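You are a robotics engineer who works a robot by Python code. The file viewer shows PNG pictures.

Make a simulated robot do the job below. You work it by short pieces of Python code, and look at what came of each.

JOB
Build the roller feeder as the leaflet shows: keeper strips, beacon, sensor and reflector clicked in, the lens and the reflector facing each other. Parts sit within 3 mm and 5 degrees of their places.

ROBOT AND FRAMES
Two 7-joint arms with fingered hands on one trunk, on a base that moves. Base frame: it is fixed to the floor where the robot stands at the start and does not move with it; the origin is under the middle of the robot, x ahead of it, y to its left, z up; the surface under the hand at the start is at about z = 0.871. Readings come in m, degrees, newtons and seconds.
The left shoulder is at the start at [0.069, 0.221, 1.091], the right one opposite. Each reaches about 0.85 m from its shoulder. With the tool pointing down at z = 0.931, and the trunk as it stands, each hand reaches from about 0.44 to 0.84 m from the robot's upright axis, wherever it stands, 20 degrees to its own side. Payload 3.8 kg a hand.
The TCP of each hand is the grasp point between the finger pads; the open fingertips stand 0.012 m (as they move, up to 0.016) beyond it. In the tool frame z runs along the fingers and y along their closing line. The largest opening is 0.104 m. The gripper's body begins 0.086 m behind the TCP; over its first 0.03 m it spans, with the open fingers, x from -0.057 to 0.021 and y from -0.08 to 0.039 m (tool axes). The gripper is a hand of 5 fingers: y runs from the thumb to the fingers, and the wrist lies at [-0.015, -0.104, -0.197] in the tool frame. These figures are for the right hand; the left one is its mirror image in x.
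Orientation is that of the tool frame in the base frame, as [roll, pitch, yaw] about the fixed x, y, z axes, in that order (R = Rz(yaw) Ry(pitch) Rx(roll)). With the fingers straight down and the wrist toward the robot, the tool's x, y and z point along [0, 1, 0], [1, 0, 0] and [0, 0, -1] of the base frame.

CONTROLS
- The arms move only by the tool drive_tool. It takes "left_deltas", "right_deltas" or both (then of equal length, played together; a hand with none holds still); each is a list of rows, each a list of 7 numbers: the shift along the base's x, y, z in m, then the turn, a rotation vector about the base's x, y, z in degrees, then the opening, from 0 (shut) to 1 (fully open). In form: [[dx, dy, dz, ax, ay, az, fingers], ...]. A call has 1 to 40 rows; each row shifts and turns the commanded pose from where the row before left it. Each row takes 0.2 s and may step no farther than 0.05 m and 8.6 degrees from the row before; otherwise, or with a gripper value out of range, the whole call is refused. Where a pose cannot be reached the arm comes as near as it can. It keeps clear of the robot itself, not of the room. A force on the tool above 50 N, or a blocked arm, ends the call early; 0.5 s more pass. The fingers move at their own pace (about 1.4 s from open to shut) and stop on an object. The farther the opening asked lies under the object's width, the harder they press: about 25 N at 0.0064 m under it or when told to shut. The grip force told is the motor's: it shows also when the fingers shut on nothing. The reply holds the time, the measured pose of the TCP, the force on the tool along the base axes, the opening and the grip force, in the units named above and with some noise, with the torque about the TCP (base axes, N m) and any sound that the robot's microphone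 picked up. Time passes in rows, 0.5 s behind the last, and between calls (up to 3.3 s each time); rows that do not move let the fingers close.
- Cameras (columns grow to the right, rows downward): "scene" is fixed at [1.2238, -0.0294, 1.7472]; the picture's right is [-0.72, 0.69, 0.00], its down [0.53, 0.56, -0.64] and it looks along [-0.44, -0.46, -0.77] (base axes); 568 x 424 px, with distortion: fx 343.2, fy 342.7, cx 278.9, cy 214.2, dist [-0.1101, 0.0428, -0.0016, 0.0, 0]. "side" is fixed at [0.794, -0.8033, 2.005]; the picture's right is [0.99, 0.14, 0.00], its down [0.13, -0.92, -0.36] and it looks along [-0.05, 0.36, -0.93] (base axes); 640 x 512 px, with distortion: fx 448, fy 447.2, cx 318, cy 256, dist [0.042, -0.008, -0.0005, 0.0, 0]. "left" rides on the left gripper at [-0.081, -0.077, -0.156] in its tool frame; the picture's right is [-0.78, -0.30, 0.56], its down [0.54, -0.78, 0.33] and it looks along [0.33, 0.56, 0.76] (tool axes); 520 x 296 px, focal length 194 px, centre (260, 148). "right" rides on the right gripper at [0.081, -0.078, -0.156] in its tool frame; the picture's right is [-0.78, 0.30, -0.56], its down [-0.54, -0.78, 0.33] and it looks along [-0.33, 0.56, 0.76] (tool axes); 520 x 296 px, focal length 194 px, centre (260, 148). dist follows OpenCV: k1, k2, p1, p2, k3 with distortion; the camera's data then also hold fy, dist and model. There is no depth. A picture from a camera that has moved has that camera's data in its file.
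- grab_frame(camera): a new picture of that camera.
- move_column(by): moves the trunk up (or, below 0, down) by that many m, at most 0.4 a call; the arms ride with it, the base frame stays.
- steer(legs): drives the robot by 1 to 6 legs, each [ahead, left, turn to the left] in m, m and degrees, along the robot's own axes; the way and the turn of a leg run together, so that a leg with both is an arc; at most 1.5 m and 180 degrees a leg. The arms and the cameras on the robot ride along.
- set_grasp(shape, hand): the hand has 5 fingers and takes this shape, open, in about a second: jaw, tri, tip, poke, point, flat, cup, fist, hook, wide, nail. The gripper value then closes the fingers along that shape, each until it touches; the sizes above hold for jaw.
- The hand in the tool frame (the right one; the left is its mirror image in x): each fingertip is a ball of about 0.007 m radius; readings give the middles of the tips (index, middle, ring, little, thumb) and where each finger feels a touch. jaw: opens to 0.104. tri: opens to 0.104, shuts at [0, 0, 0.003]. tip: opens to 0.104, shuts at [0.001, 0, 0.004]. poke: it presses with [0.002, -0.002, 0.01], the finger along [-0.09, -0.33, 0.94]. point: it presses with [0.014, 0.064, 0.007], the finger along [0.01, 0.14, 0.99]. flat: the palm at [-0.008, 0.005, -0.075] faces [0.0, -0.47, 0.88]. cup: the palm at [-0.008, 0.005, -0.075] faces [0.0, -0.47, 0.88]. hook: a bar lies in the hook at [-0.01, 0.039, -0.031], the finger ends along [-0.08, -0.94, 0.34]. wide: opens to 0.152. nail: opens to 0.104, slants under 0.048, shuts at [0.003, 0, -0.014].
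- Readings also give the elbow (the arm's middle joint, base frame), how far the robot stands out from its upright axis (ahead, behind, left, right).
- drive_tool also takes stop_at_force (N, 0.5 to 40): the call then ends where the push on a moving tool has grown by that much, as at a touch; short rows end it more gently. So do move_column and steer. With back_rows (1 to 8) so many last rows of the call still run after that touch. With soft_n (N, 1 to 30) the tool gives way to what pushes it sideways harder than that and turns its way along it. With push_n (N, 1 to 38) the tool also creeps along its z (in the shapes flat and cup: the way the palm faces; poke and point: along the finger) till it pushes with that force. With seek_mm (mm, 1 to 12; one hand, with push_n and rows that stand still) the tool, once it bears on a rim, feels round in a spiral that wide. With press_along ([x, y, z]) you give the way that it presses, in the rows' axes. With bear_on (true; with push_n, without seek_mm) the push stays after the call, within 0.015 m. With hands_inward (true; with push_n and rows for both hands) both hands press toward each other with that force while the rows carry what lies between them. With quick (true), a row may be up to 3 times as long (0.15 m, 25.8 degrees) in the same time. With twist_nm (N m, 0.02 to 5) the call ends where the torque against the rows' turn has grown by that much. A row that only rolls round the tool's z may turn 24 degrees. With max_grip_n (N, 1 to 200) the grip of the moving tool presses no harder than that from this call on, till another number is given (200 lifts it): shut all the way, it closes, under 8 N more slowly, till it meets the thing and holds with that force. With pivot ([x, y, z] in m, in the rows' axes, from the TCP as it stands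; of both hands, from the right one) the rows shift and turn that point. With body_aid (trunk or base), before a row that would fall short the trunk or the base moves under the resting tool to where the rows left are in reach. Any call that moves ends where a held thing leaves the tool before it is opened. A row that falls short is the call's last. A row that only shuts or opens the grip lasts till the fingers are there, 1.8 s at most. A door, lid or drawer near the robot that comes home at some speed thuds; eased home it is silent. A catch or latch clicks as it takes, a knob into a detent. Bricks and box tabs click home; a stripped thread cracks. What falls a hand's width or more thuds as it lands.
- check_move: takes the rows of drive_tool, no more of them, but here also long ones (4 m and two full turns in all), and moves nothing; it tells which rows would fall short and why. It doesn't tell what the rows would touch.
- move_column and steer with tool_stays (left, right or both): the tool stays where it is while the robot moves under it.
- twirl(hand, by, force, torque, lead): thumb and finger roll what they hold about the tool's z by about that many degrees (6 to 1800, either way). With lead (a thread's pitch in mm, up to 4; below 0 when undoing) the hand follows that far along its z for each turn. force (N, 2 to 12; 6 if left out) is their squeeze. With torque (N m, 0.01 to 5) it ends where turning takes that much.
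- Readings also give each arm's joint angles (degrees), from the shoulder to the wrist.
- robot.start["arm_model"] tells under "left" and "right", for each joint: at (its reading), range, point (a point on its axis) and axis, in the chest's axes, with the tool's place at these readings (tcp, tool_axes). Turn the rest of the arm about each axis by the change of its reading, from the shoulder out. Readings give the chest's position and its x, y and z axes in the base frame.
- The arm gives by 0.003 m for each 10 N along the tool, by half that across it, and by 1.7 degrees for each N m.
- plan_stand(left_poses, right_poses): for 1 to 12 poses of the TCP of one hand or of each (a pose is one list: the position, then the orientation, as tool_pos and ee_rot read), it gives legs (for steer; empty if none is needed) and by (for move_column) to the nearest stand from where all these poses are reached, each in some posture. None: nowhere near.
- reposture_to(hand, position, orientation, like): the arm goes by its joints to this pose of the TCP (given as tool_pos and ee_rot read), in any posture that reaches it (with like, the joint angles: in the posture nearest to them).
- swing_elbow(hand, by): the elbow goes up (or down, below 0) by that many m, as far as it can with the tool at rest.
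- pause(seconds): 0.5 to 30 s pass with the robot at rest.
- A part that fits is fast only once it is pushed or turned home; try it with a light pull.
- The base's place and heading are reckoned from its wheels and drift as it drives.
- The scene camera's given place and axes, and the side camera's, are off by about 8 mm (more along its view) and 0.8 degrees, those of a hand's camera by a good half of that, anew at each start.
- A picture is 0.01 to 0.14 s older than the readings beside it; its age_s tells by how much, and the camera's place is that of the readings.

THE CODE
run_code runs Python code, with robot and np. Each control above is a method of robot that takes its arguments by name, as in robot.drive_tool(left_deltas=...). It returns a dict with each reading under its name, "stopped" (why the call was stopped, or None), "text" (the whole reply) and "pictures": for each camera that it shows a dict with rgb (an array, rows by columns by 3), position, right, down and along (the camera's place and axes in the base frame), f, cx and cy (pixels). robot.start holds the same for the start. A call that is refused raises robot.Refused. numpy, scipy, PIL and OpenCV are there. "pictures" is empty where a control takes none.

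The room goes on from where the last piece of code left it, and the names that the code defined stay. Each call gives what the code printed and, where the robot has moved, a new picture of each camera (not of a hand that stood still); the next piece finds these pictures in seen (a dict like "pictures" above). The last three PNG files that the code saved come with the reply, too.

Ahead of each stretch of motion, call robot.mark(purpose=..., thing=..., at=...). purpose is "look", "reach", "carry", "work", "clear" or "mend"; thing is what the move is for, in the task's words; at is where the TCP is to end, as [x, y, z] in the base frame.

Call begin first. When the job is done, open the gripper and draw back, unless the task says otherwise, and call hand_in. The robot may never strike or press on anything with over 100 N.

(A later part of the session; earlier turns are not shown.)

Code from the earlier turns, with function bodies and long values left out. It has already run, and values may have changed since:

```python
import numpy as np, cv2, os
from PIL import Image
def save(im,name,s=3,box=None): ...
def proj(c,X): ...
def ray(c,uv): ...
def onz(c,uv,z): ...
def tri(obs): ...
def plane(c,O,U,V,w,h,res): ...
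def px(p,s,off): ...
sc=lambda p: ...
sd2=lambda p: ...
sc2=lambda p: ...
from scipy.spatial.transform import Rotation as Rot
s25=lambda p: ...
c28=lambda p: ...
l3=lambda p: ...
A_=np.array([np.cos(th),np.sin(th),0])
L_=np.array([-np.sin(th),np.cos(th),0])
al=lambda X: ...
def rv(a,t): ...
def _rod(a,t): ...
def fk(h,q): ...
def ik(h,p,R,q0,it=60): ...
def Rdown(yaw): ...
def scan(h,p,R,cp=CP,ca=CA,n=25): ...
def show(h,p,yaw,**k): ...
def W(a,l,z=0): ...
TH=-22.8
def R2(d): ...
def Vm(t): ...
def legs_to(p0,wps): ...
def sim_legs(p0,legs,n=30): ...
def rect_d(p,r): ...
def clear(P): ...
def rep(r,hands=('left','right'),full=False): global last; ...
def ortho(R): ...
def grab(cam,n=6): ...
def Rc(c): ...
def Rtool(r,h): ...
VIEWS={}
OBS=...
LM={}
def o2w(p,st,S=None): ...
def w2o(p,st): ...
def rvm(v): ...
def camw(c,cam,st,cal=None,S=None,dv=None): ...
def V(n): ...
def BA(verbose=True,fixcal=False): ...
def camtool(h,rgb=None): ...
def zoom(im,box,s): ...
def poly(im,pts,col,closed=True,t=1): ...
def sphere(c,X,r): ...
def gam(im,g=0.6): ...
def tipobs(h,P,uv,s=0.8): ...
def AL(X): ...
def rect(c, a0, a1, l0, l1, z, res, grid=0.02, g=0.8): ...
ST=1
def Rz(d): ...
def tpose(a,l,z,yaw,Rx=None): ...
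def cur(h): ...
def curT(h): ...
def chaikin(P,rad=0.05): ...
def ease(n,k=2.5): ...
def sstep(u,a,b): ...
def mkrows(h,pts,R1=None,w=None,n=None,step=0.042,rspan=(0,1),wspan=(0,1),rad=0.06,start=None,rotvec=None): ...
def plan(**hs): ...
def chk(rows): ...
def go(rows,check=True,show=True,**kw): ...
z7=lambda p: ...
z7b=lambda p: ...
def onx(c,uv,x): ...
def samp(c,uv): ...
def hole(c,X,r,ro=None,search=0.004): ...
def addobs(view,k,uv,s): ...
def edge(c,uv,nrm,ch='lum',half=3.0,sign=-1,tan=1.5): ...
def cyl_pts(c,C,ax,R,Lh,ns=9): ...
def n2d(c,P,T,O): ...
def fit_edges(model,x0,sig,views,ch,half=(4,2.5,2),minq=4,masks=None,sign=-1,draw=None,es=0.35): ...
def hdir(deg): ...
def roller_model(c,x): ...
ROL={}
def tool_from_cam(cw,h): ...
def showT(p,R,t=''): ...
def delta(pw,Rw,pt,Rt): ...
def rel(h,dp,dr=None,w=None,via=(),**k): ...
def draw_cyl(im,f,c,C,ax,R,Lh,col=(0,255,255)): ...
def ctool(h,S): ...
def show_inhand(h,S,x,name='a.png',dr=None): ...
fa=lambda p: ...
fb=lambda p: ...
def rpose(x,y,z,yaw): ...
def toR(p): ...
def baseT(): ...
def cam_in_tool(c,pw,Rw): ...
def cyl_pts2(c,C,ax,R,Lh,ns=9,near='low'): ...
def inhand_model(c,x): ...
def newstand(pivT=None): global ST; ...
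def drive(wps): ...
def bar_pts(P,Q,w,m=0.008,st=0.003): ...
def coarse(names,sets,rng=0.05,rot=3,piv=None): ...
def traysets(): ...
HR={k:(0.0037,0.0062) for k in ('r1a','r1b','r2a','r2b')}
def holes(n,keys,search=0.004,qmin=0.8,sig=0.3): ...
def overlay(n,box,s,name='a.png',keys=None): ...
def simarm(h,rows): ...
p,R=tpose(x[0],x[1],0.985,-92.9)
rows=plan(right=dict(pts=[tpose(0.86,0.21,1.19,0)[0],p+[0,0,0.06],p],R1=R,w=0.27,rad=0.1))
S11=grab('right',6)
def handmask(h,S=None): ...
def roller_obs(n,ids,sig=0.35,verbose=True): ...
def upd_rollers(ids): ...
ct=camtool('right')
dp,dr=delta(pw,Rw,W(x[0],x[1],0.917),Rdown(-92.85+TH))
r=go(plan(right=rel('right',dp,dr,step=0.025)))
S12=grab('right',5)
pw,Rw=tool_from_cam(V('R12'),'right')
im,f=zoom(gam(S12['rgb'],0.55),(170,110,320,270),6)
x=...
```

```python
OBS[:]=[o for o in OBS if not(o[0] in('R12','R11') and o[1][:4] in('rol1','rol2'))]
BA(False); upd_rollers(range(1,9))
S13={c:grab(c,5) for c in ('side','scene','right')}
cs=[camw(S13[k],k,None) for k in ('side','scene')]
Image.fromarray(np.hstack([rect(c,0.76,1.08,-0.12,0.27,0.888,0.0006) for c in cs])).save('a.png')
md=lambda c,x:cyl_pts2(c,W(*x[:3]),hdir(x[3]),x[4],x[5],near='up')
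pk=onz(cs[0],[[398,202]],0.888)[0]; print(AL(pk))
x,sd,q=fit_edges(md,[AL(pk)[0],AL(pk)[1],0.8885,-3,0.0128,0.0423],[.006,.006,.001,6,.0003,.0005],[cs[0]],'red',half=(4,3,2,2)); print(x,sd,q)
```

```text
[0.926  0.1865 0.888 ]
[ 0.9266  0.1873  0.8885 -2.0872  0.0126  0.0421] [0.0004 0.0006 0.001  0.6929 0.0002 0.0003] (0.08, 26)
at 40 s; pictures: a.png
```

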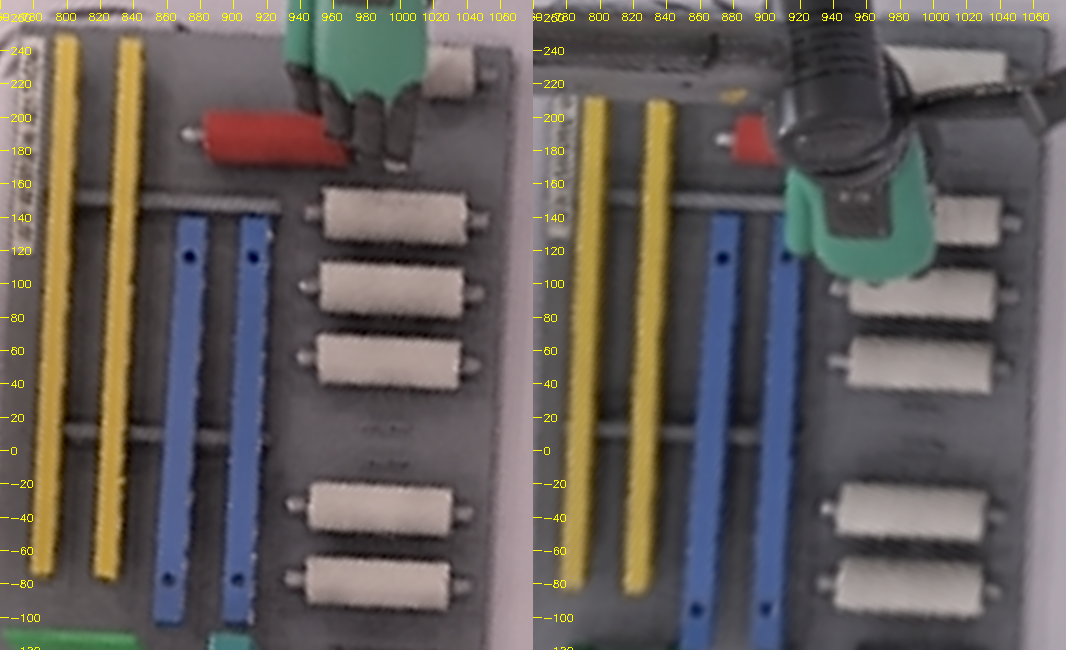

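```python
ROL[7]=x.copy()
pw,Rw=tool_from_cam(V('R12'),'right')
dp,dr=delta(pw,Rw,W(x[0],x[1],0.918),Rdown(-90+x[3]+TH)); print(dp,dr)
robot.mark(purpose='reach',thing='second red roller',at=list(cur('right')[0]+dp+[0,0,-0.025]))
r=go(plan(right=rel('right',dp,dr,w=0.33,via=[dp*0.5+[0,0,0.012]],step=0.02))); print(r['right_fingertips'],AL(o2w(r['right_elbow'],ST)))
S14=grab('right',5); VIEWS['R14']=(S14,'right',ST)
roller_obs('R14',[5,6,8]); BA(False)
pw,Rw=tool_from_cam(V('R14'),'right'); showT(pw,Rw,'vis')
x,sd,q=fit_edges(md,ROL[7],[.004,.004,.0003,3,.0002,.0003],[V('R14')],'red',masks=[handmask('right')]); print(x,sd,q)
im,f=zoom(gam(S14['rgb'],0.55),(150,110,320,270),5.5)
draw_cyl(im,f,V('R14'),W(*x[:3]),hdir(x[3]),0.0129,0.0423)
for X in np.array(r['right_fingertips'])[[0,4]]: poly(im,f(sphere(camtool('right'),X,0.007)),(255,255,0))
Image.fromarray(im).save('a.png')
```

```text
[-0.0663  0.0297  0.0005] [-0.0322 -0.1757  0.8716]
6 rows: every row is in reach
t=41.8 stopped=None
 right: p=[0.9512, -0.1902, 0.9182] rot=[179.9, -0.6, -24.2] F=[0.0, 1.0, -0.6] T=[0.0, -0.04, 0.01] w=0.0314 g=0.1 q=[-43.6, 122.6, 26.3, 131.5, 42.8, -48.7, 94.3] el=[0.8223, 0.1368, 1.2995]
 left_touch: [[-0.0004, 0.0109, 0.0047], None, None, None, [-0.0005, -0.0149, 0.0033]]
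 right joints allow a turn about the tool's z of: [90.0, -50.0]
  table right [  0.9262   0.1863   0.9182 -92.3268]
[[0.0, 0.0244, 0.0037], [-0.0087, -0.0041, -0.0476], [-0.0246, -0.0069, -0.0549], [-0.0362, -0.0083, -0.0613], [0.0001, -0.0243, 0.0029]] [0.6847 0.4418 1.2995]
R14 [(5, [-0.3, -0.4], np.float64(-0.3)), (6, [-0.7, -0.1], np.float64(-0.2)), (8, [-0.2, -0.4], np.float64(0.0))]
vis a,l,z [0.9271 0.1861 0.9179] yaw -92.21 lean a,l [ 0.47 -0.13]
[ 0.928   0.186   0.8885 -1.583   0.0131  0.0421] [0.0003 0.0002 0.0003 0.3639 0.0001 0.0003] (0.09, 18)
at 42 s; pictures: scene, right, side, a.png
```

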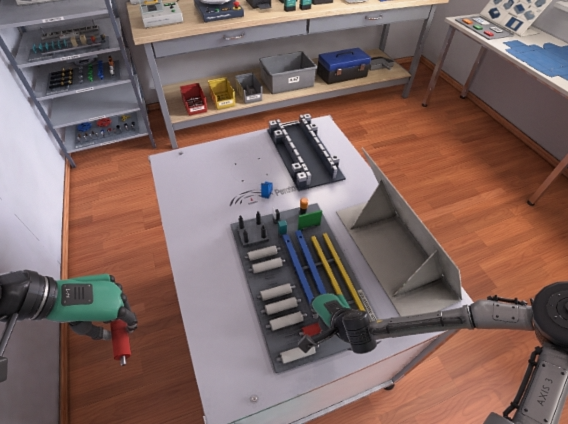

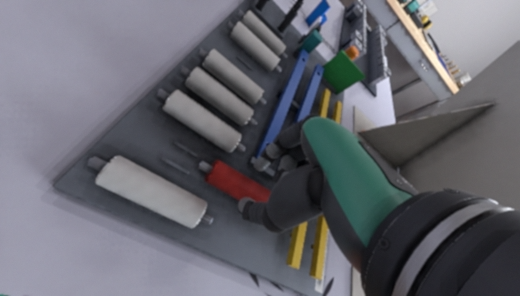

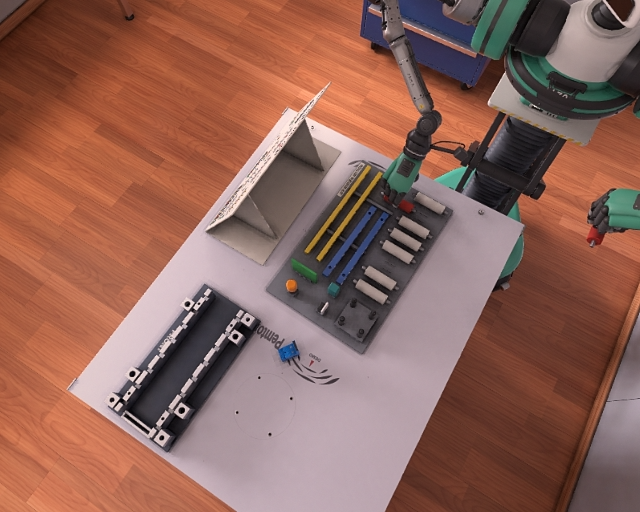

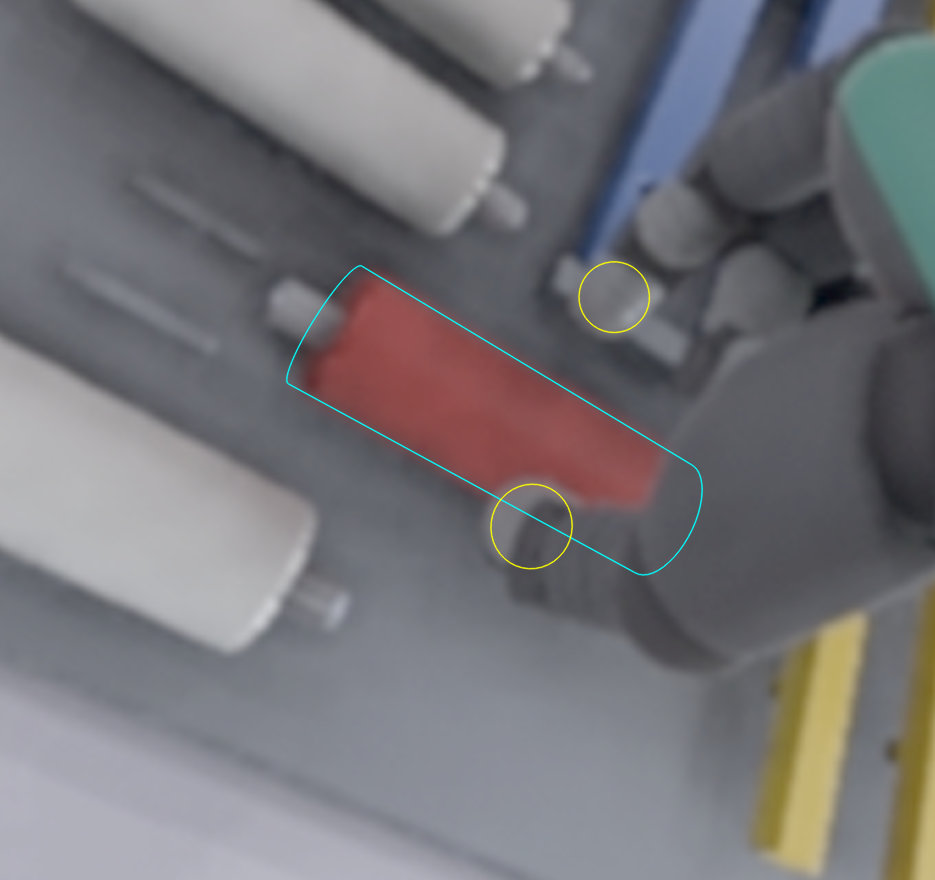

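```python
def pick_rows(dp,dr,w,nd=4,lift=(0.003,0.006,0.009,0.009,0.005)):
    e=np.diff(ease(nd,1.5)); rows=[]
    for i,u in enumerate(e):
        f=[0.6,0.4,0,0,0,0,0,0][i]; rows.append([dp[0]*f,dp[1]*f,dp[2]*u,*(np.array(dr)*f),w])
    rows+=[[0,0,0,0,0,0,w],[0,0,0,0,0,0,0]]+[[0,0,z,0,0,0,0] for z in lift]
    return np.array(rows)
dp,dr=delta(pw,Rw,W(0.9275,0.1862,0.8925),Rdown(-91.8+TH)); print(dp,dr)
rows=pick_rows(dp,dr*0.8,0.33,lift=())
r=go({'right':rows},max_grip_n=9,check=False); print(r['right_fingertips'])
if r['stopped'] is None and r['right_width']>0.017:
    robot.mark(purpose='carry',thing='second red roller',at=list(cur('right')[0]+[0,0,0.03]))
    r=go({'right':[[0,0,z,0,0,0,0] for z in (0.003,0.006,0.009,0.009,0.005)]},check=False)
S15=grab('right',4)
def inhand_up(c,x):
    ax=np.array([1,np.tan(np.radians(x[3])),np.tan(np.radians(x[4]))]); return cyl_pts2(c,np.array(x[:3]),ax,0.0129,0.0423,ns=15,near='up')
dr_=[]
x,sd,q=fit_edges(inhand_up,[0,-0.001,0.004,0,0],[.003,.002,.001,3,2],[ctool('right',S15)],'red',draw=dr_); print(x,sd,q)
show_inhand('right',S15,x,dr=dr_);
```

```text
[ 0.0004 -0.0001 -0.0254] [0.2909 0.3853 0.4084]
t=44.2 stopped=None
 right: p=[0.9518, -0.1899, 0.8921] rot=[180.0, 0.0, -23.8] F=[0.1, 0.6, -0.7] T=[0.03, -0.02, -0.01] w=0.021 g=9.1 q=[-49.4, 124.1, 27.2, 129.6, 37.5, -48.1, 97.9] el=[0.8232, 0.1241, 1.2839]
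 left_mean force: [-0.19, -0.05, -0.88]
 left_touch: [[0.0006, 0.0113, 0.0039], None, None, None, [0.0008, -0.015, 0.003]]
 right_mean force: [-0.15, -0.17, 0.42]
 right_touch: [[0.0, 0.0132, 0.0028], None, None, None, [0.0003, -0.012, 0.0022]]
 right joints allow a turn about the tool's z of: [80.0, -150.0]
  table right [  0.9268   0.187    0.8921 -91.9191]
[[-0.0007, 0.0174, 0.0039], [-0.0089, -0.0033, -0.0524], [-0.0254, -0.0068, -0.0602], [-0.0359, -0.0065, -0.066], [0.0003, -0.0175, 0.0034]]
t=45.6 stopped=None
 right: p=[0.9528, -0.1893, 0.9245] rot=[180.0, 0.0, -23.8] F=[-0.8, 0.5, -0.1] T=[0.01, 0.0, 0.02] w=0.0211 g=8.7 q=[-42.3, 122.5, 26.2, 131.8, 44.5, -48.9, 92.6] el=[0.8245, 0.1421, 1.3012]
 left_touch: [[-0.0002, 0.0108, 0.0032], None, None, None, [0.0, -0.0156, 0.0024]]
 right_touch: [[-0.0001, 0.0137, 0.0024], None, None, None, [0.0007, -0.0116, 0.0005]]
 right joints allow a turn about the tool's z of: [100.0, -40.0]
  table right [  0.9275   0.1879   0.9245 -91.9191]
[ 0.0008  0.0024  0.003   1.3624 -0.7211] [0.0006 0.0006 0.001  0.9851 1.7186] (0.18, 25)
at 46 s; pictures: scene, right, side, a.png
```

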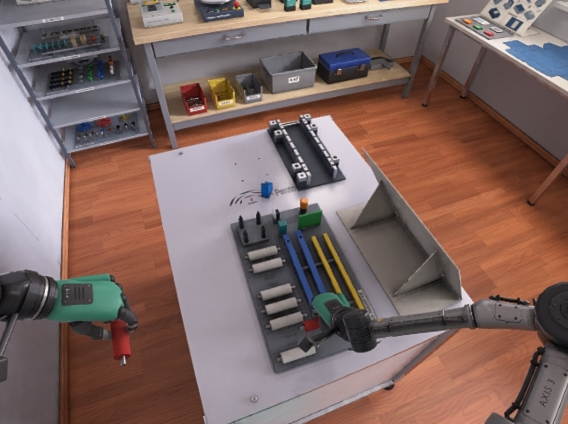

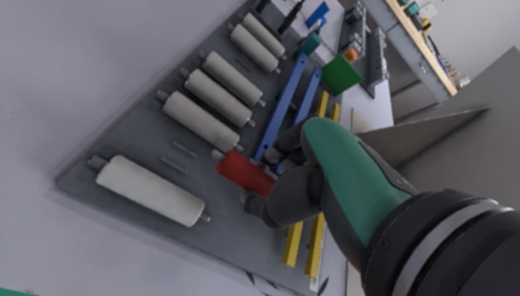

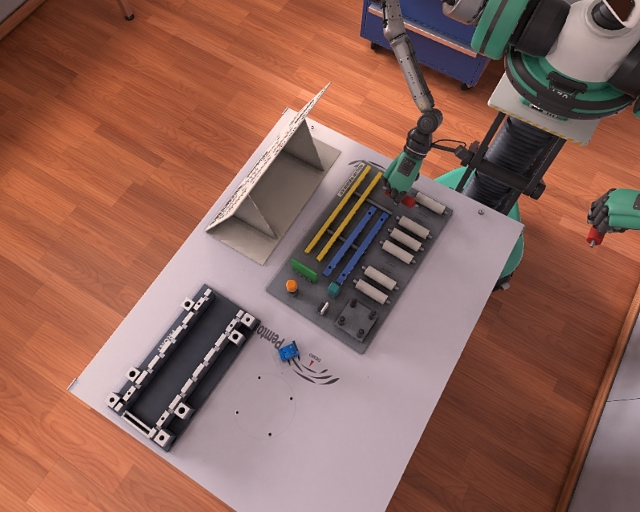

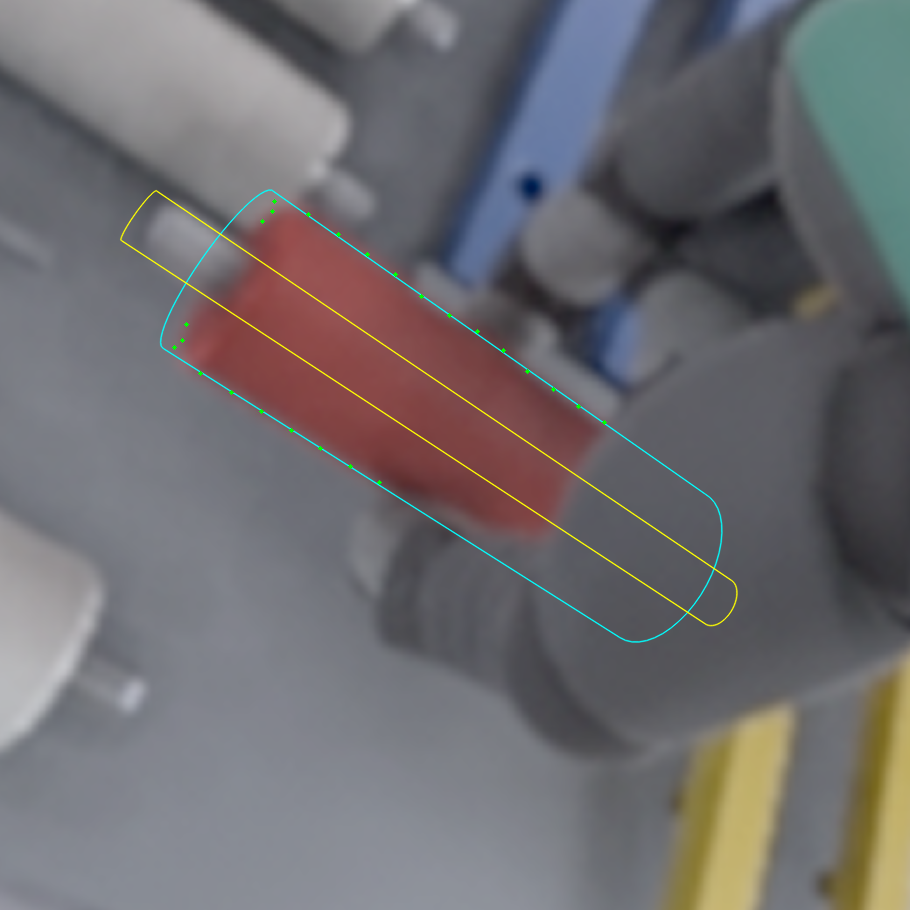

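```python
def chest(): return np.array(last['chest position']),np.array(last['chest axes']).T
def jpath(h,q0,q1,n=11):
    cp,ca=chest()
    for t in np.linspace(0,1,n):
        q=np.array(q0)*(1-t)+np.array(q1)*t; p,R,pts,_=fk(h,q)
        print(round(t,1),'tcp',AL(o2w(cp+ca@p,ST)).round(3),'wrist',AL(o2w(cp+ca@pts[5],ST)).round(3),'elbow',AL(o2w(cp+ca@pts[3],ST)).round(3),'zdown',(ca@R)[2,2].round(2))
cp,ca=chest()
p,R=rpose(0.45,-0.17,1.2,90)
q1,e,_=ik('right',ca.T@(p-cp),ca.T@R,[91.7,50,-53.4,91.7,116.6,-97,-39.2]); print(q1,e)
p0,R0=cur('right'); qa,e,_=ik('right',ca.T@(p0+[0,0,0.08]-cp),ca.T@R0,last['right_joint angles']); print(qa)
jpath('right',qa,q1)
chk(plan(right=dict(pts=[p0+[0,0,0.1],p],R1=R,rspan=(0.1,1),rad=0.09)))
```

```text
[ 92.0197  50.3342 -53.37    91.8104 116.4467 -97.3884 -38.9798] 1.9593046406182662e-05
[-25.5705 120.933   25.3337 134.078   63.5446 -51.8825  79.8223]
0.0 tcp [0.928 0.188 1.004] wrist [0.916 0.293 1.202] elbow [0.681 0.485 1.329] zdown -1.0
0.1 tcp [0.861 0.173 1.034] wrist [0.867 0.279 1.231] elbow [0.661 0.522 1.315] zdown -1.0
0.2 tcp [0.812 0.172 1.053] wrist [0.822 0.273 1.253] elbow [0.647 0.55  1.289] zdown -1.0
0.3 tcp [0.786 0.177 1.062] wrist [0.784 0.269 1.266] elbow [0.637 0.564 1.257] zdown -1.0
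0.4 tcp [0.782 0.181 1.066] wrist [0.756 0.263 1.273] elbow [0.633 0.564 1.223] zdown -0.99
0.5 tcp [0.795 0.18  1.072] wrist [0.742 0.251 1.277] elbow [0.634 0.55  1.192] zdown -0.98
0.6 tcp [0.823 0.175 1.083] wrist [0.742 0.232 1.283] elbow [0.641 0.524 1.169] zdown -0.97
0.7 tcp [0.859 0.17  1.102] wrist [0.756 0.209 1.297] elbow [0.653 0.49  1.159] zdown -0.97
0.8 tcp [0.898 0.168 1.129] wrist [0.784 0.186 1.321] elbow [0.669 0.452 1.162] zdown -0.98
0.9 tcp [0.938 0.169 1.163] wrist [0.823 0.169 1.355] elbow [0.691 0.415 1.18 ] zdown -0.99
1.0 tcp [0.975 0.176 1.2  ] wrist [0.871 0.161 1.397] elbow [0.716 0.384 1.212] zdown -1.0
19 rows: every row is in reach
at 46 s; pictures: scene, side
```

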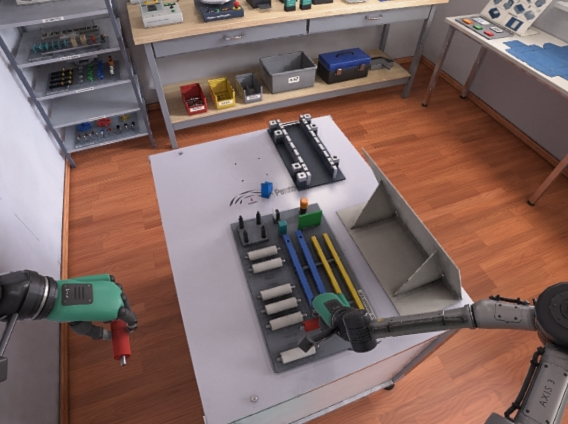

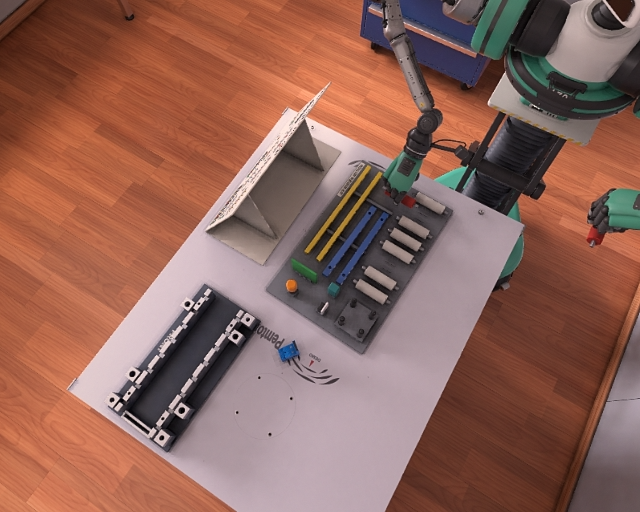

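```python
robot.mark(purpose='carry',thing='second red roller',at=list(p))
pa=tpose(0.99,0.18,1.12,0)[0]
r=go(plan(right=dict(pts=[p0+[0,0,0.07],pa],rad=0.06)))
jpath('right',r['right_joint angles'],q1,6)
```

```text
8 rows: every row is in reach
t=47.7 stopped=None
 right: p=[1.0079, -0.22, 1.1193] rot=[-179.9, 0.0, -23.8] F=[0.6, -0.3, -0.6] T=[0.0, 0.0, 0.02] w=0.0217 g=9.1 q=[-20.3, 132.2, 42.0, 127.4, 89.1, -59.4, 73.9] el=[0.8703, 0.1566, 1.3878]
 left_touch: [[0.0001, 0.0111, 0.0037], None, None, None, [0.0001, -0.0151, 0.0036]]
 right_touch: [[0.0003, 0.0137, 0.0021], None, None, None, [0.0009, -0.0122, 0.0008]]
 right joints allow a turn about the tool's z of: [70.0, -160.0]
  table right [  0.9901   0.1799   1.1193 -91.9191]
0.0 tcp [0.99  0.181 1.119] wrist [0.979 0.286 1.316] elbow [0.722 0.48  1.386] zdown -1.0
0.2 tcp [0.847 0.174 1.174] wrist [0.845 0.281 1.371] elbow [0.667 0.556 1.34 ] zdown -1.0
0.4 tcp [0.784 0.193 1.172] wrist [0.742 0.286 1.371] elbow [0.637 0.578 1.261] zdown -0.99
0.6 tcp [0.807 0.191 1.154] wrist [0.709 0.257 1.345] elbow [0.636 0.539 1.192] zdown -0.97
0.8 tcp [0.884 0.177 1.163] wrist [0.758 0.199 1.347] elbow [0.663 0.461 1.17 ] zdown -0.98
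1.0 tcp [0.975 0.176 1.2  ] wrist [0.871 0.161 1.397] elbow [0.716 0.384 1.212] zdown -1.0
at 48 s; pictures: scene, right, side
```

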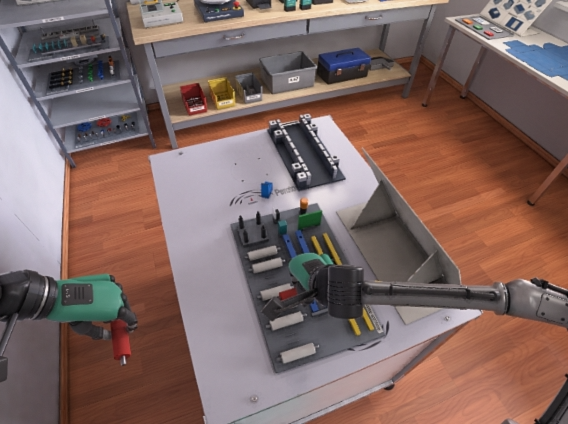

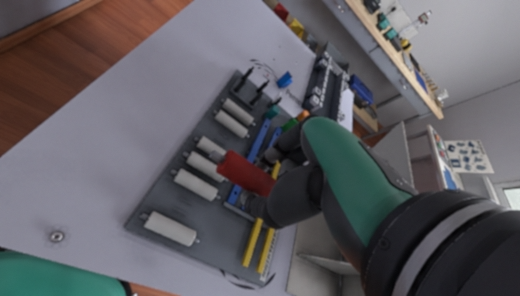

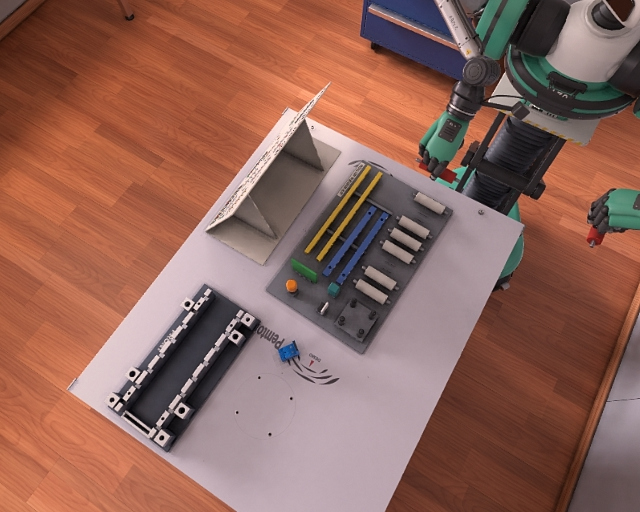

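```python
eul=Rot.from_matrix(R).as_euler('xyz',degrees=True)
r=robot.reposture_to(hand='right',position=p.tolist(),orientation=eul.tolist(),like=q1.tolist()); rep(r); print(curT('right'),toR(r['right_elbow']))
b=baseT()
for wps in ([(0.33,0.70,-48),(0.135,-0.52,-2)],[(0.28,0.69,-42),(0.135,-0.52,-2)],[(0.25,0.67,-40),(0.135,-0.52,-2)]):
    lg=legs_to(b,wps); P=sim_legs(b,lg,12); print(np.round(lg,2).tolist(),clear(P).round(2))
```

```text
t=51.6 stopped=None
 left: p=[1.3099, -0.3459, 1.2002] rot=[179.7, 0.1, -111.7] F=[0.4, -0.3, -0.8] T=[-0.03, -0.02, 0.0] w=0.0203 g=8.7 q=[91.5, 50.0, -53.4, 91.8, 116.5, -97.1, -39.2] el=[1.6278, -0.245, 1.2148]
 right: p=[0.9917, -0.2187, 1.2002] rot=[180.0, 0.1, 68.3] F=[-1.4, -0.2, -0.3] T=[-0.01, 0.03, 0.0] w=0.0216 g=9.4 q=[91.7, 50.9, -53.8, 92.4, 116.5, -96.7, -39.2] el=[0.8269, 0.0732, 1.2143]
 left_touch: [[-0.0001, 0.0114, 0.0043], None, None, None, [0.0006, -0.0141, 0.0025]]
 right_touch: [[-0.0004, 0.012, 0.0019], None, None, None, [0.0002, -0.0123, 0.0002]]
[0.9745 0.1751 1.2002 0.1809] [ 0.241 -0.432  1.214]
[[-0.37, -0.75, 41.82], [0.35, -1.22, 46.0]] [0.06 0.08 0.09 0.1  0.11 0.11 0.11 0.11 0.1  0.1  0.11 0.13 0.13 0.09 0.06 0.03 0.02 0.05 0.04 0.05 0.06 0.07 0.06 0.05]
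[[-0.42, -0.79, 47.82], [0.33, -1.2, 40.0]] [0.06 0.08 0.1  0.11 0.12 0.12 0.12 0.12 0.11 0.1  0.12 0.15 0.15 0.11 0.08 0.05 0.04 0.06 0.05 0.06 0.07 0.07 0.06 0.05]
[[-0.43, -0.82, 49.82], [0.33, -1.17, 38.0]] [0.06 0.08 0.1  0.11 0.12 0.12 0.12 0.11 0.1  0.1  0.12 0.15 0.15 0.12 0.09 0.06 0.05 0.07 0.05 0.07 0.07 0.07 0.06 0.05]
at 52 s; pictures: scene, right, side
```

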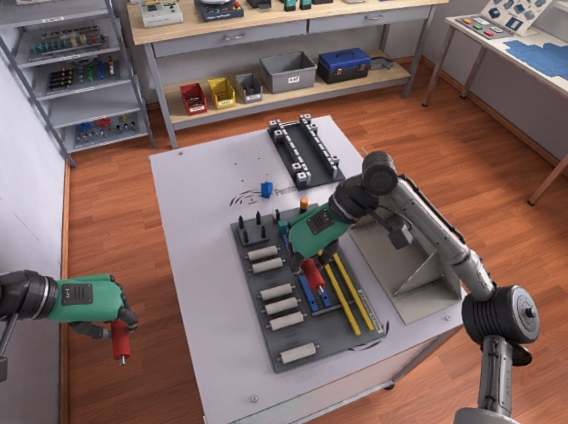

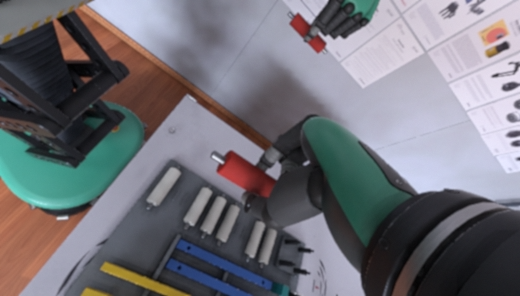

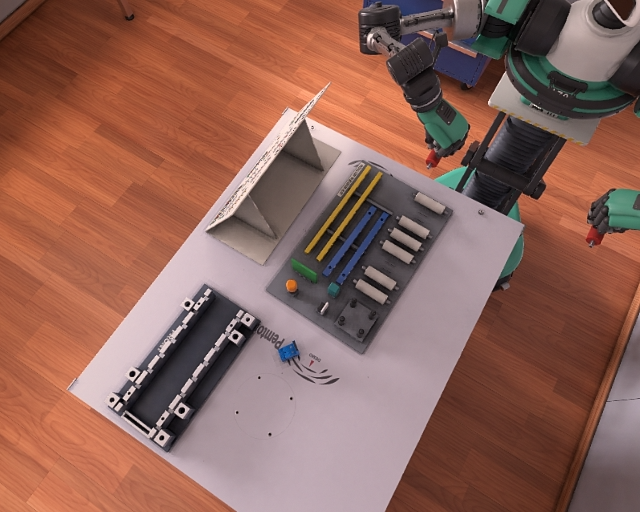

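```python
S16={c:grab(c,5) for c in ('right','left')}; VIEWS['R16']=(S16['right'],'right',ST)
holes('R16',['r1a','r2a','r2b']); roller_obs('R16',[1,2,4,5,6,8])
HR['screwBL']=(0.002,0.004)
BA()
print(fit_edges(inhand_model,[0,0.001,0.003,0,0],[.003,.002,.001,3,2],[ctool('right',S16['right'])],'red',minq=6))
pw,Rw=tool_from_cam(V('R16'),'right')
print(fit_edges(inhand_model,[0,0.001,0.003,0,0],[.003,.002,.002,3,3],[ctool('right',S16['right']),cam_in_tool(camw(grab('scene',4),'scene',None),pw,Rw)],'red',minq=6))
robot.mark(purpose='carry',thing='red rollers',at=list(w2o(W(0.585,-0.52,1.2),ST)))
r=drive([(0.2,0.65,-36),(0.13,-0.52,-2)]); print(r['text'])
```

```text
R16 holes [('r1a', [-0.7, -1.8]), ('r2a', [-0.6, -1.7]), ('r2b', [-0.8, -1.8])]
R16 [(1, [1.2, 3.3], np.float64(2.2)), (4, [2.2, 3.9], np.float64(-0.3)), (5, [1.5, 3.1], np.float64(-0.1)), (6, [0.9, 3.1], np.float64(-0.5)), (8, [1.6, 3.1], np.float64(0.1))]
rms 0.5250325650592866
side [2.8 6.1 3.6] [ 0.23 -0.32  0.02] +- [3.9 3.8 2.4] [0.18 0.18 0.19]
scene [ 0.   3.7 -2.9] [-0.24  0.14 -0.47] +- [3.1 2.8 2. ] [0.13 0.17 0.19]
left [ 3.6 -5.1 -3.5] [-0.27  0.38  0.34] +- [0.6 0.5 0.8] [0.09 0.1  0.12]
right [ 2.7  0.3 -8.2] [ 0.03  0.13 -0.68] +- [0.6 0.6 0.8] [0.12 0.1  0.11]
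stand 1 [-24.5   0.1] -0.96
stand 2 [-28.5  -1. ] -0.95
 bad L3 [('rol5a', array([-1.3, -0.2]))]
(array([-0.0049,  0.0034,  0.0062,  0.1535, -0.3732]), array([0.0004, 0.0008, 0.0014, 1.0399, 1.7446]), (0.18, 25))
(array([-0.0031, -0.0004, -0.0002,  0.7423, -1.2209]), array([0.0002, 0.0002, 0.0003, 0.5095, 1.0534]), (0.36, 51))
legs [[-0.469, -0.86, 53.846], [0.319, -1.146, 34.0]] clear 0.056
t=64.2 stopped=None
 left_touch: [[-0.0004, 0.0111, 0.004], None, None, None, [0.0002, -0.0137, 0.0032]]
 right_touch: [[0.0, 0.0125, 0.002], None, None, None, [0.0011, -0.0115, -0.0003]]
 cut short: leg 1
base [ 0.1403 -0.5597  0.2541]
clock: 64.2
left_tool_pos: [0.4262, -0.5978, 1.2003]
left_ee_rot: [179.8, 0.1, -21.8]
left_wrist_force: [-0.2, 0.2, -0.6]
left_wrist_torque: [-0.01, -0.01, 0.0]
left_width: 0.0213
left_grasp_force: 9.8
left_shape: tip
left_fingertips: [[0.0001, 0.0153, 0.0038], [0.0076, -0.0026, -0.0586], [0.0246, -0.0036, -0.0659], [0.0373, -0.0052, -0.07], [-0.0015, -0.0198, 0.003]]
left_touch: [[-0.0004, 0.0111, 0.004], -, -, -, [0.0002, -0.0137, 0.0032]]
left_joint angles: [91.6, 50.0, -53.4, 91.8, 116.5, -97.1, -39.2]
left_elbow: [0.3279, -0.2794, 1.2128]
right_tool_pos: [0.2984, -0.9155, 1.1993]
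right_ee_rot: [179.9, 0.1, 157.9]
right_wrist_force: [0.0, 0.5, -0.8]
right_wrist_torque: [0.0, 0.01, 0.0]
right_width: 0.0206
right_grasp_force: 8.8
right_shape: tip
right_fingertips: [[0.0002, 0.0155, 0.0038], [-0.0082, -0.0019, -0.058], [-0.0245, -0.0052, -0.0657], [-0.0375, -0.0049, -0.0716], [0.0004, -0.0177, 0.002]]
right_touch: [[0.0, 0.0125, 0.002], -, -, -, [0.0011, -0.0115, -0.0003]]
right_joint angles: [91.8, 50.9, -53.7, 92.5, 116.5, -96.7, -39.0]
right_elbow: [0.0071, -1.0795, 1.2115]
trunk travel left (down, up): [-0.281, 0.175]
robot x, y, heading: [-0.0549, -0.589, -21.6]
stands out: [0.517, 0.351, 0.507, 0.511]
chest position: [-0.0606, -0.5873, 1.2104]
chest axes: [[0.9265, -0.3671, -0.0822], [0.3684, 0.9297, 0.0005], [0.0762, -0.0308, 0.9966]]
cut short: leg 1
at 64 s; pictures: scene, right, left, side
```

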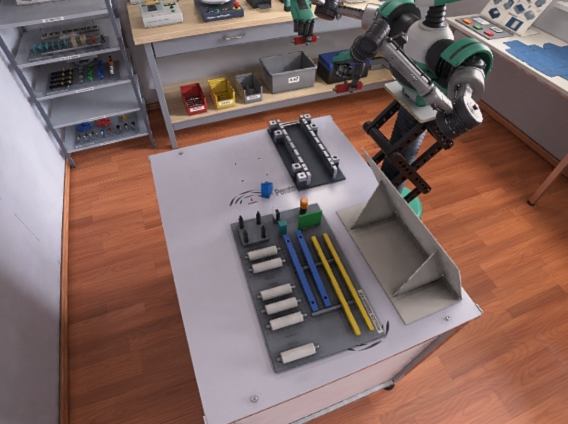

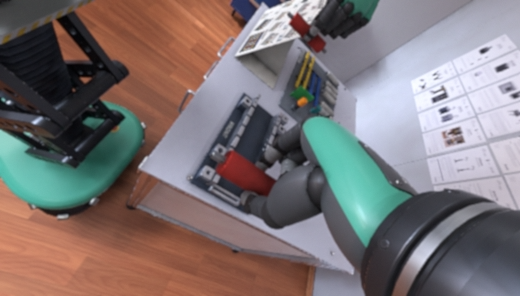

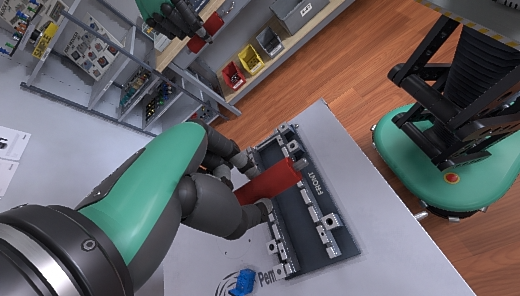

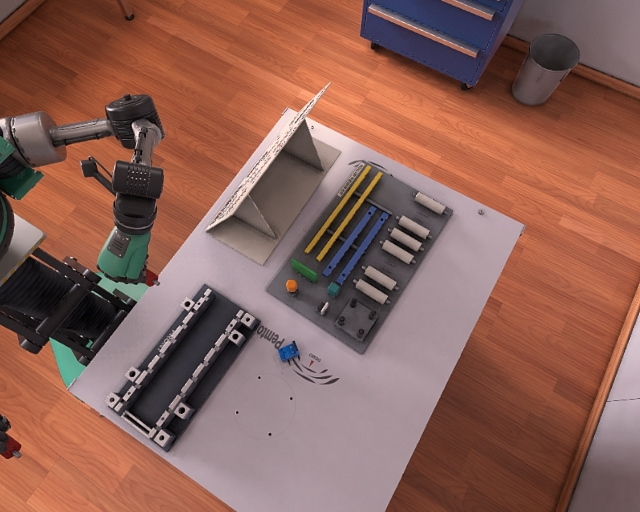

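```python
S17={c:grab(c,6) for c in ('left','right','side')}; VIEWS['L17']=(S17['left'],'left',ST); VIEWS['R17']=(S17['right'],'right',ST)
FK=['kFL','kFR','kBL','kBR','postFL','postFR','postBL','postBR','refl','sens','beac']
for k in FK: HR[k]=(0.0028,0.0048) if k[0]=='k' else ((0.0062,0.011) if k[0]=='p' else (0.0047,0.010))
holes('side',FK,qmin=0.7,sig=0.2); holes('scene',FK[4:],qmin=0.7,sig=0.3); BA(False)
def frame_axes():
    O=np.mean([LM[k] for k in FK[:4]],0); U=(LM['kFL']+LM['kBL']+LM['postFL']+LM['postBL']-LM['kFR']-LM['kBR']-LM['postFR']-LM['postBR'])*[1,1,0]; U/=np.linalg.norm(U)
    return O,np.cross(U,[0,0,1]),U
FO,FV,FU=frame_axes(); print(AL(FO),np.degrees(np.arctan2(FV@L_,FV@A_)))
for k in FK: print(k,np.round([(LM[k]-FO)@FV,(LM[k]-FO)@FU,LM[k][2]],4))
def frect(c,z,res=0.0003,box=(-0.1,0.1,-0.19,0.19),g=0.8):
    # picture: right = -u (toward the end stop), down = -v (toward the robot)
    v0,v1,u0,u1=box
    im=gam(plane(c,FO*[1,1,0]+[0,0,z]+v1*FV+u1*FU,-FU,-FV,u1-u0,v1-v0,res),g).copy()
    for u in np.arange(np.ceil(u0/.02),u1/.02)*.02:
        x=int(round((u1-u)/res)); cv2.line(im,(x,0),(x,8),(255,255,0),1); cv2.putText(im,'%d'%round(u*1000),(x-12,20),0,0.35,(255,255,0),1)
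    for v in np.arange(np.ceil(v0/.02),v1/.02)*.02:
        y=int(round((v1-v)/res)); cv2.line(im,(0,y),(8,y),(255,255,0),1); cv2.putText(im,'%d'%round(v*1000),(10,y+4),0,0.35,(255,255,0),1)
    return im
Image.fromarray(np.vstack([frect(V('side'),FO[2]),frect(V('L17'),FO[2])])).save('a.png')
```

```text
side holes [('kFL', [0.0, -0.1]), ('kFR', [-0.1, 0.0]), ('kBL', [-0.0, 0.1]), ('kBR', [0.0, -0.1]), ('postFL', [0.1, 0.2]), ('postFR', [-0.0, 0.2]), ('postBL', [0.1, -0.1]), ('postBR', [-0.3, -0.1]), ('refl', [0.1, 0.1]), ('sens', [0.3, -0.0]), ('beac', [0.1, 0.1])]
scene holes [('postFL', [-0.0, 0.0]), ('postFR', [0.1, 0.1]), ('postBL', [-0.0, 0.0]), ('postBR', [0.2, 0.1]), ('refl', [-0.0, -0.1]), ('sens', [-0.1, 0.0]), ('beac', [-0.1, -0.0])]
[ 0.6856 -0.4663  0.929 ] -1.8051803147614156
kFL [-0.05    0.1254  0.9279]
kFR [-0.0499 -0.125   0.9294]
kBL [0.0499 0.1251 0.9284]
kBR [ 0.05   -0.1254  0.9303]
postFL [-0.074   0.1095  0.9255]
postFR [-0.0742 -0.0894  0.9262]
postBL [0.0735 0.1089 0.9253]
postBR [ 0.0734 -0.0899  0.9263]
refl [-0.0736 -0.1567  0.9276]
sens [ 0.0731 -0.1573  0.9274]
beac [0.0737 0.1587 0.9251]
at 64 s; pictures: a.png
```

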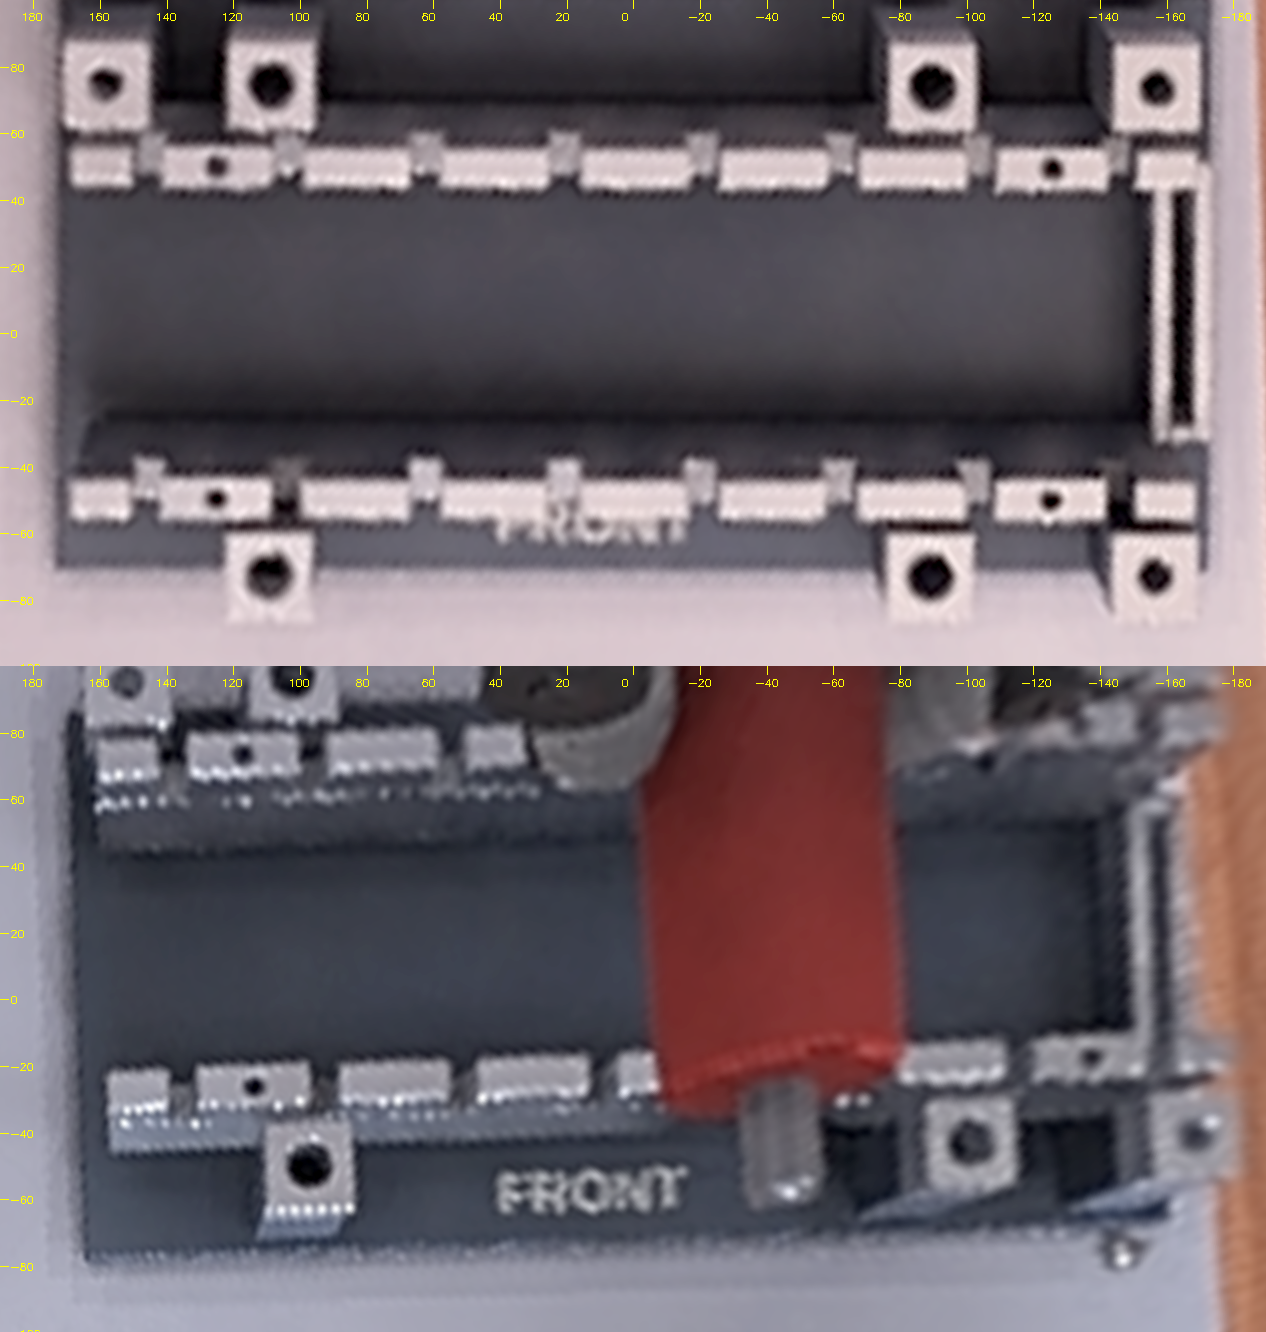

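```python
PITCH=0.0418
def FP(v,u,z=None): return FO*[1,1,0]+v*FV+u*FU+np.array([0,0,FO[2] if z is None else z])
def FC(P): P=np.asarray(P); return np.stack([(P-FO)@FV,(P-FO)@FU,P[...,2]],-1)
def framesets():
    v,u=np.meshgrid(np.arange(-0.1,0.1,0.003),np.arange(-0.178,0.178,0.003)); v=v.ravel(); u=u.ravel()
    wall=(np.abs(np.abs(v)-0.05)<0.006)&(np.abs(u)<0.169)&~((np.abs((u/PITCH)%1-0.5)*PITCH<0.0047)&(np.abs(u)<0.16))
    wh=wall.copy()
    for k in FK:
        c=FC(LM[k])
        if k[0]!='k': wh|=(np.abs(v-c[0])<0.013)&(np.abs(u-c[1])<0.013)
        wh&=~(np.hypot(v-c[0],u-c[1])<HR[k][0])
    keep=wh|((np.abs(v)>0.03)&(np.abs(v)<0.075)&(np.abs(u)<0.17))
    P=FO*[1,1,0]+v[:,None]*FV+u[:,None]*FU+[0,0,FO[2]-0.001]
    return [(P[keep],np.where(wh,1.,-1.)[keep],'lum')]
coarse(['L17','R17'],framesets(),rng=0.045,rot=4.5)
holes('L17',FK); holes('R17',FK); BA(); print(baseT())
FO,FV,FU=frame_axes()
a,_=overlay('L17',(230,110,380,296),5,None,FK); b,_=overlay('R17',(170,75,320,261),5,None,FK)
Image.fromarray(np.hstack([a,b])).save('a.png')
```

```text
coarse shift [ 0.0205 -0.0195  1.7   ]
L17 holes [('kFL', [-0.6, -0.3]), ('kFR', [-0.7, -0.0]), ('kBL', [-0.4, 0.1]), ('postFL', [-0.9, -0.3]), ('postFR', [-1.1, -0.0]), ('postBL', [-0.8, 0.4]), ('refl', [-0.5, -0.0]), ('beac', [-0.7, 0.4])]
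R17 holes [('kFL', [-0.5, -1.5]), ('postFR', [-0.4, -0.6]), ('refl', [-1.0, -0.5])]
rms 0.5289616266809933
side [4.  5.7 2.5] [ 0.19 -0.4   0.04] +- [3.6 3.5 2.2] [0.17 0.16 0.18]
scene [-0.9  3.8 -2.8] [-0.2   0.19 -0.5 ] +- [3.1 2.6 2. ] [0.11 0.17 0.19]
left [ 3.5 -4.9 -3.8] [-0.22  0.43  0.32] +- [0.6 0.5 0.8] [0.09 0.09 0.12]
right [ 2.7  0.1 -8.3] [-0.06  0.16 -0.66] +- [0.6 0.6 0.8] [0.12 0.1  0.1 ]
stand 1 [-24.7  -0.7] -0.93
stand 2 [-28.6  -1.5] -0.87
stand 3 [-22.5  20.9] -1.98
 bad L3 [('rol5a', array([-1.4, -0.2]))]
[ 0.1488 -0.5365 -0.7765]
at 64 s; pictures: a.png
```

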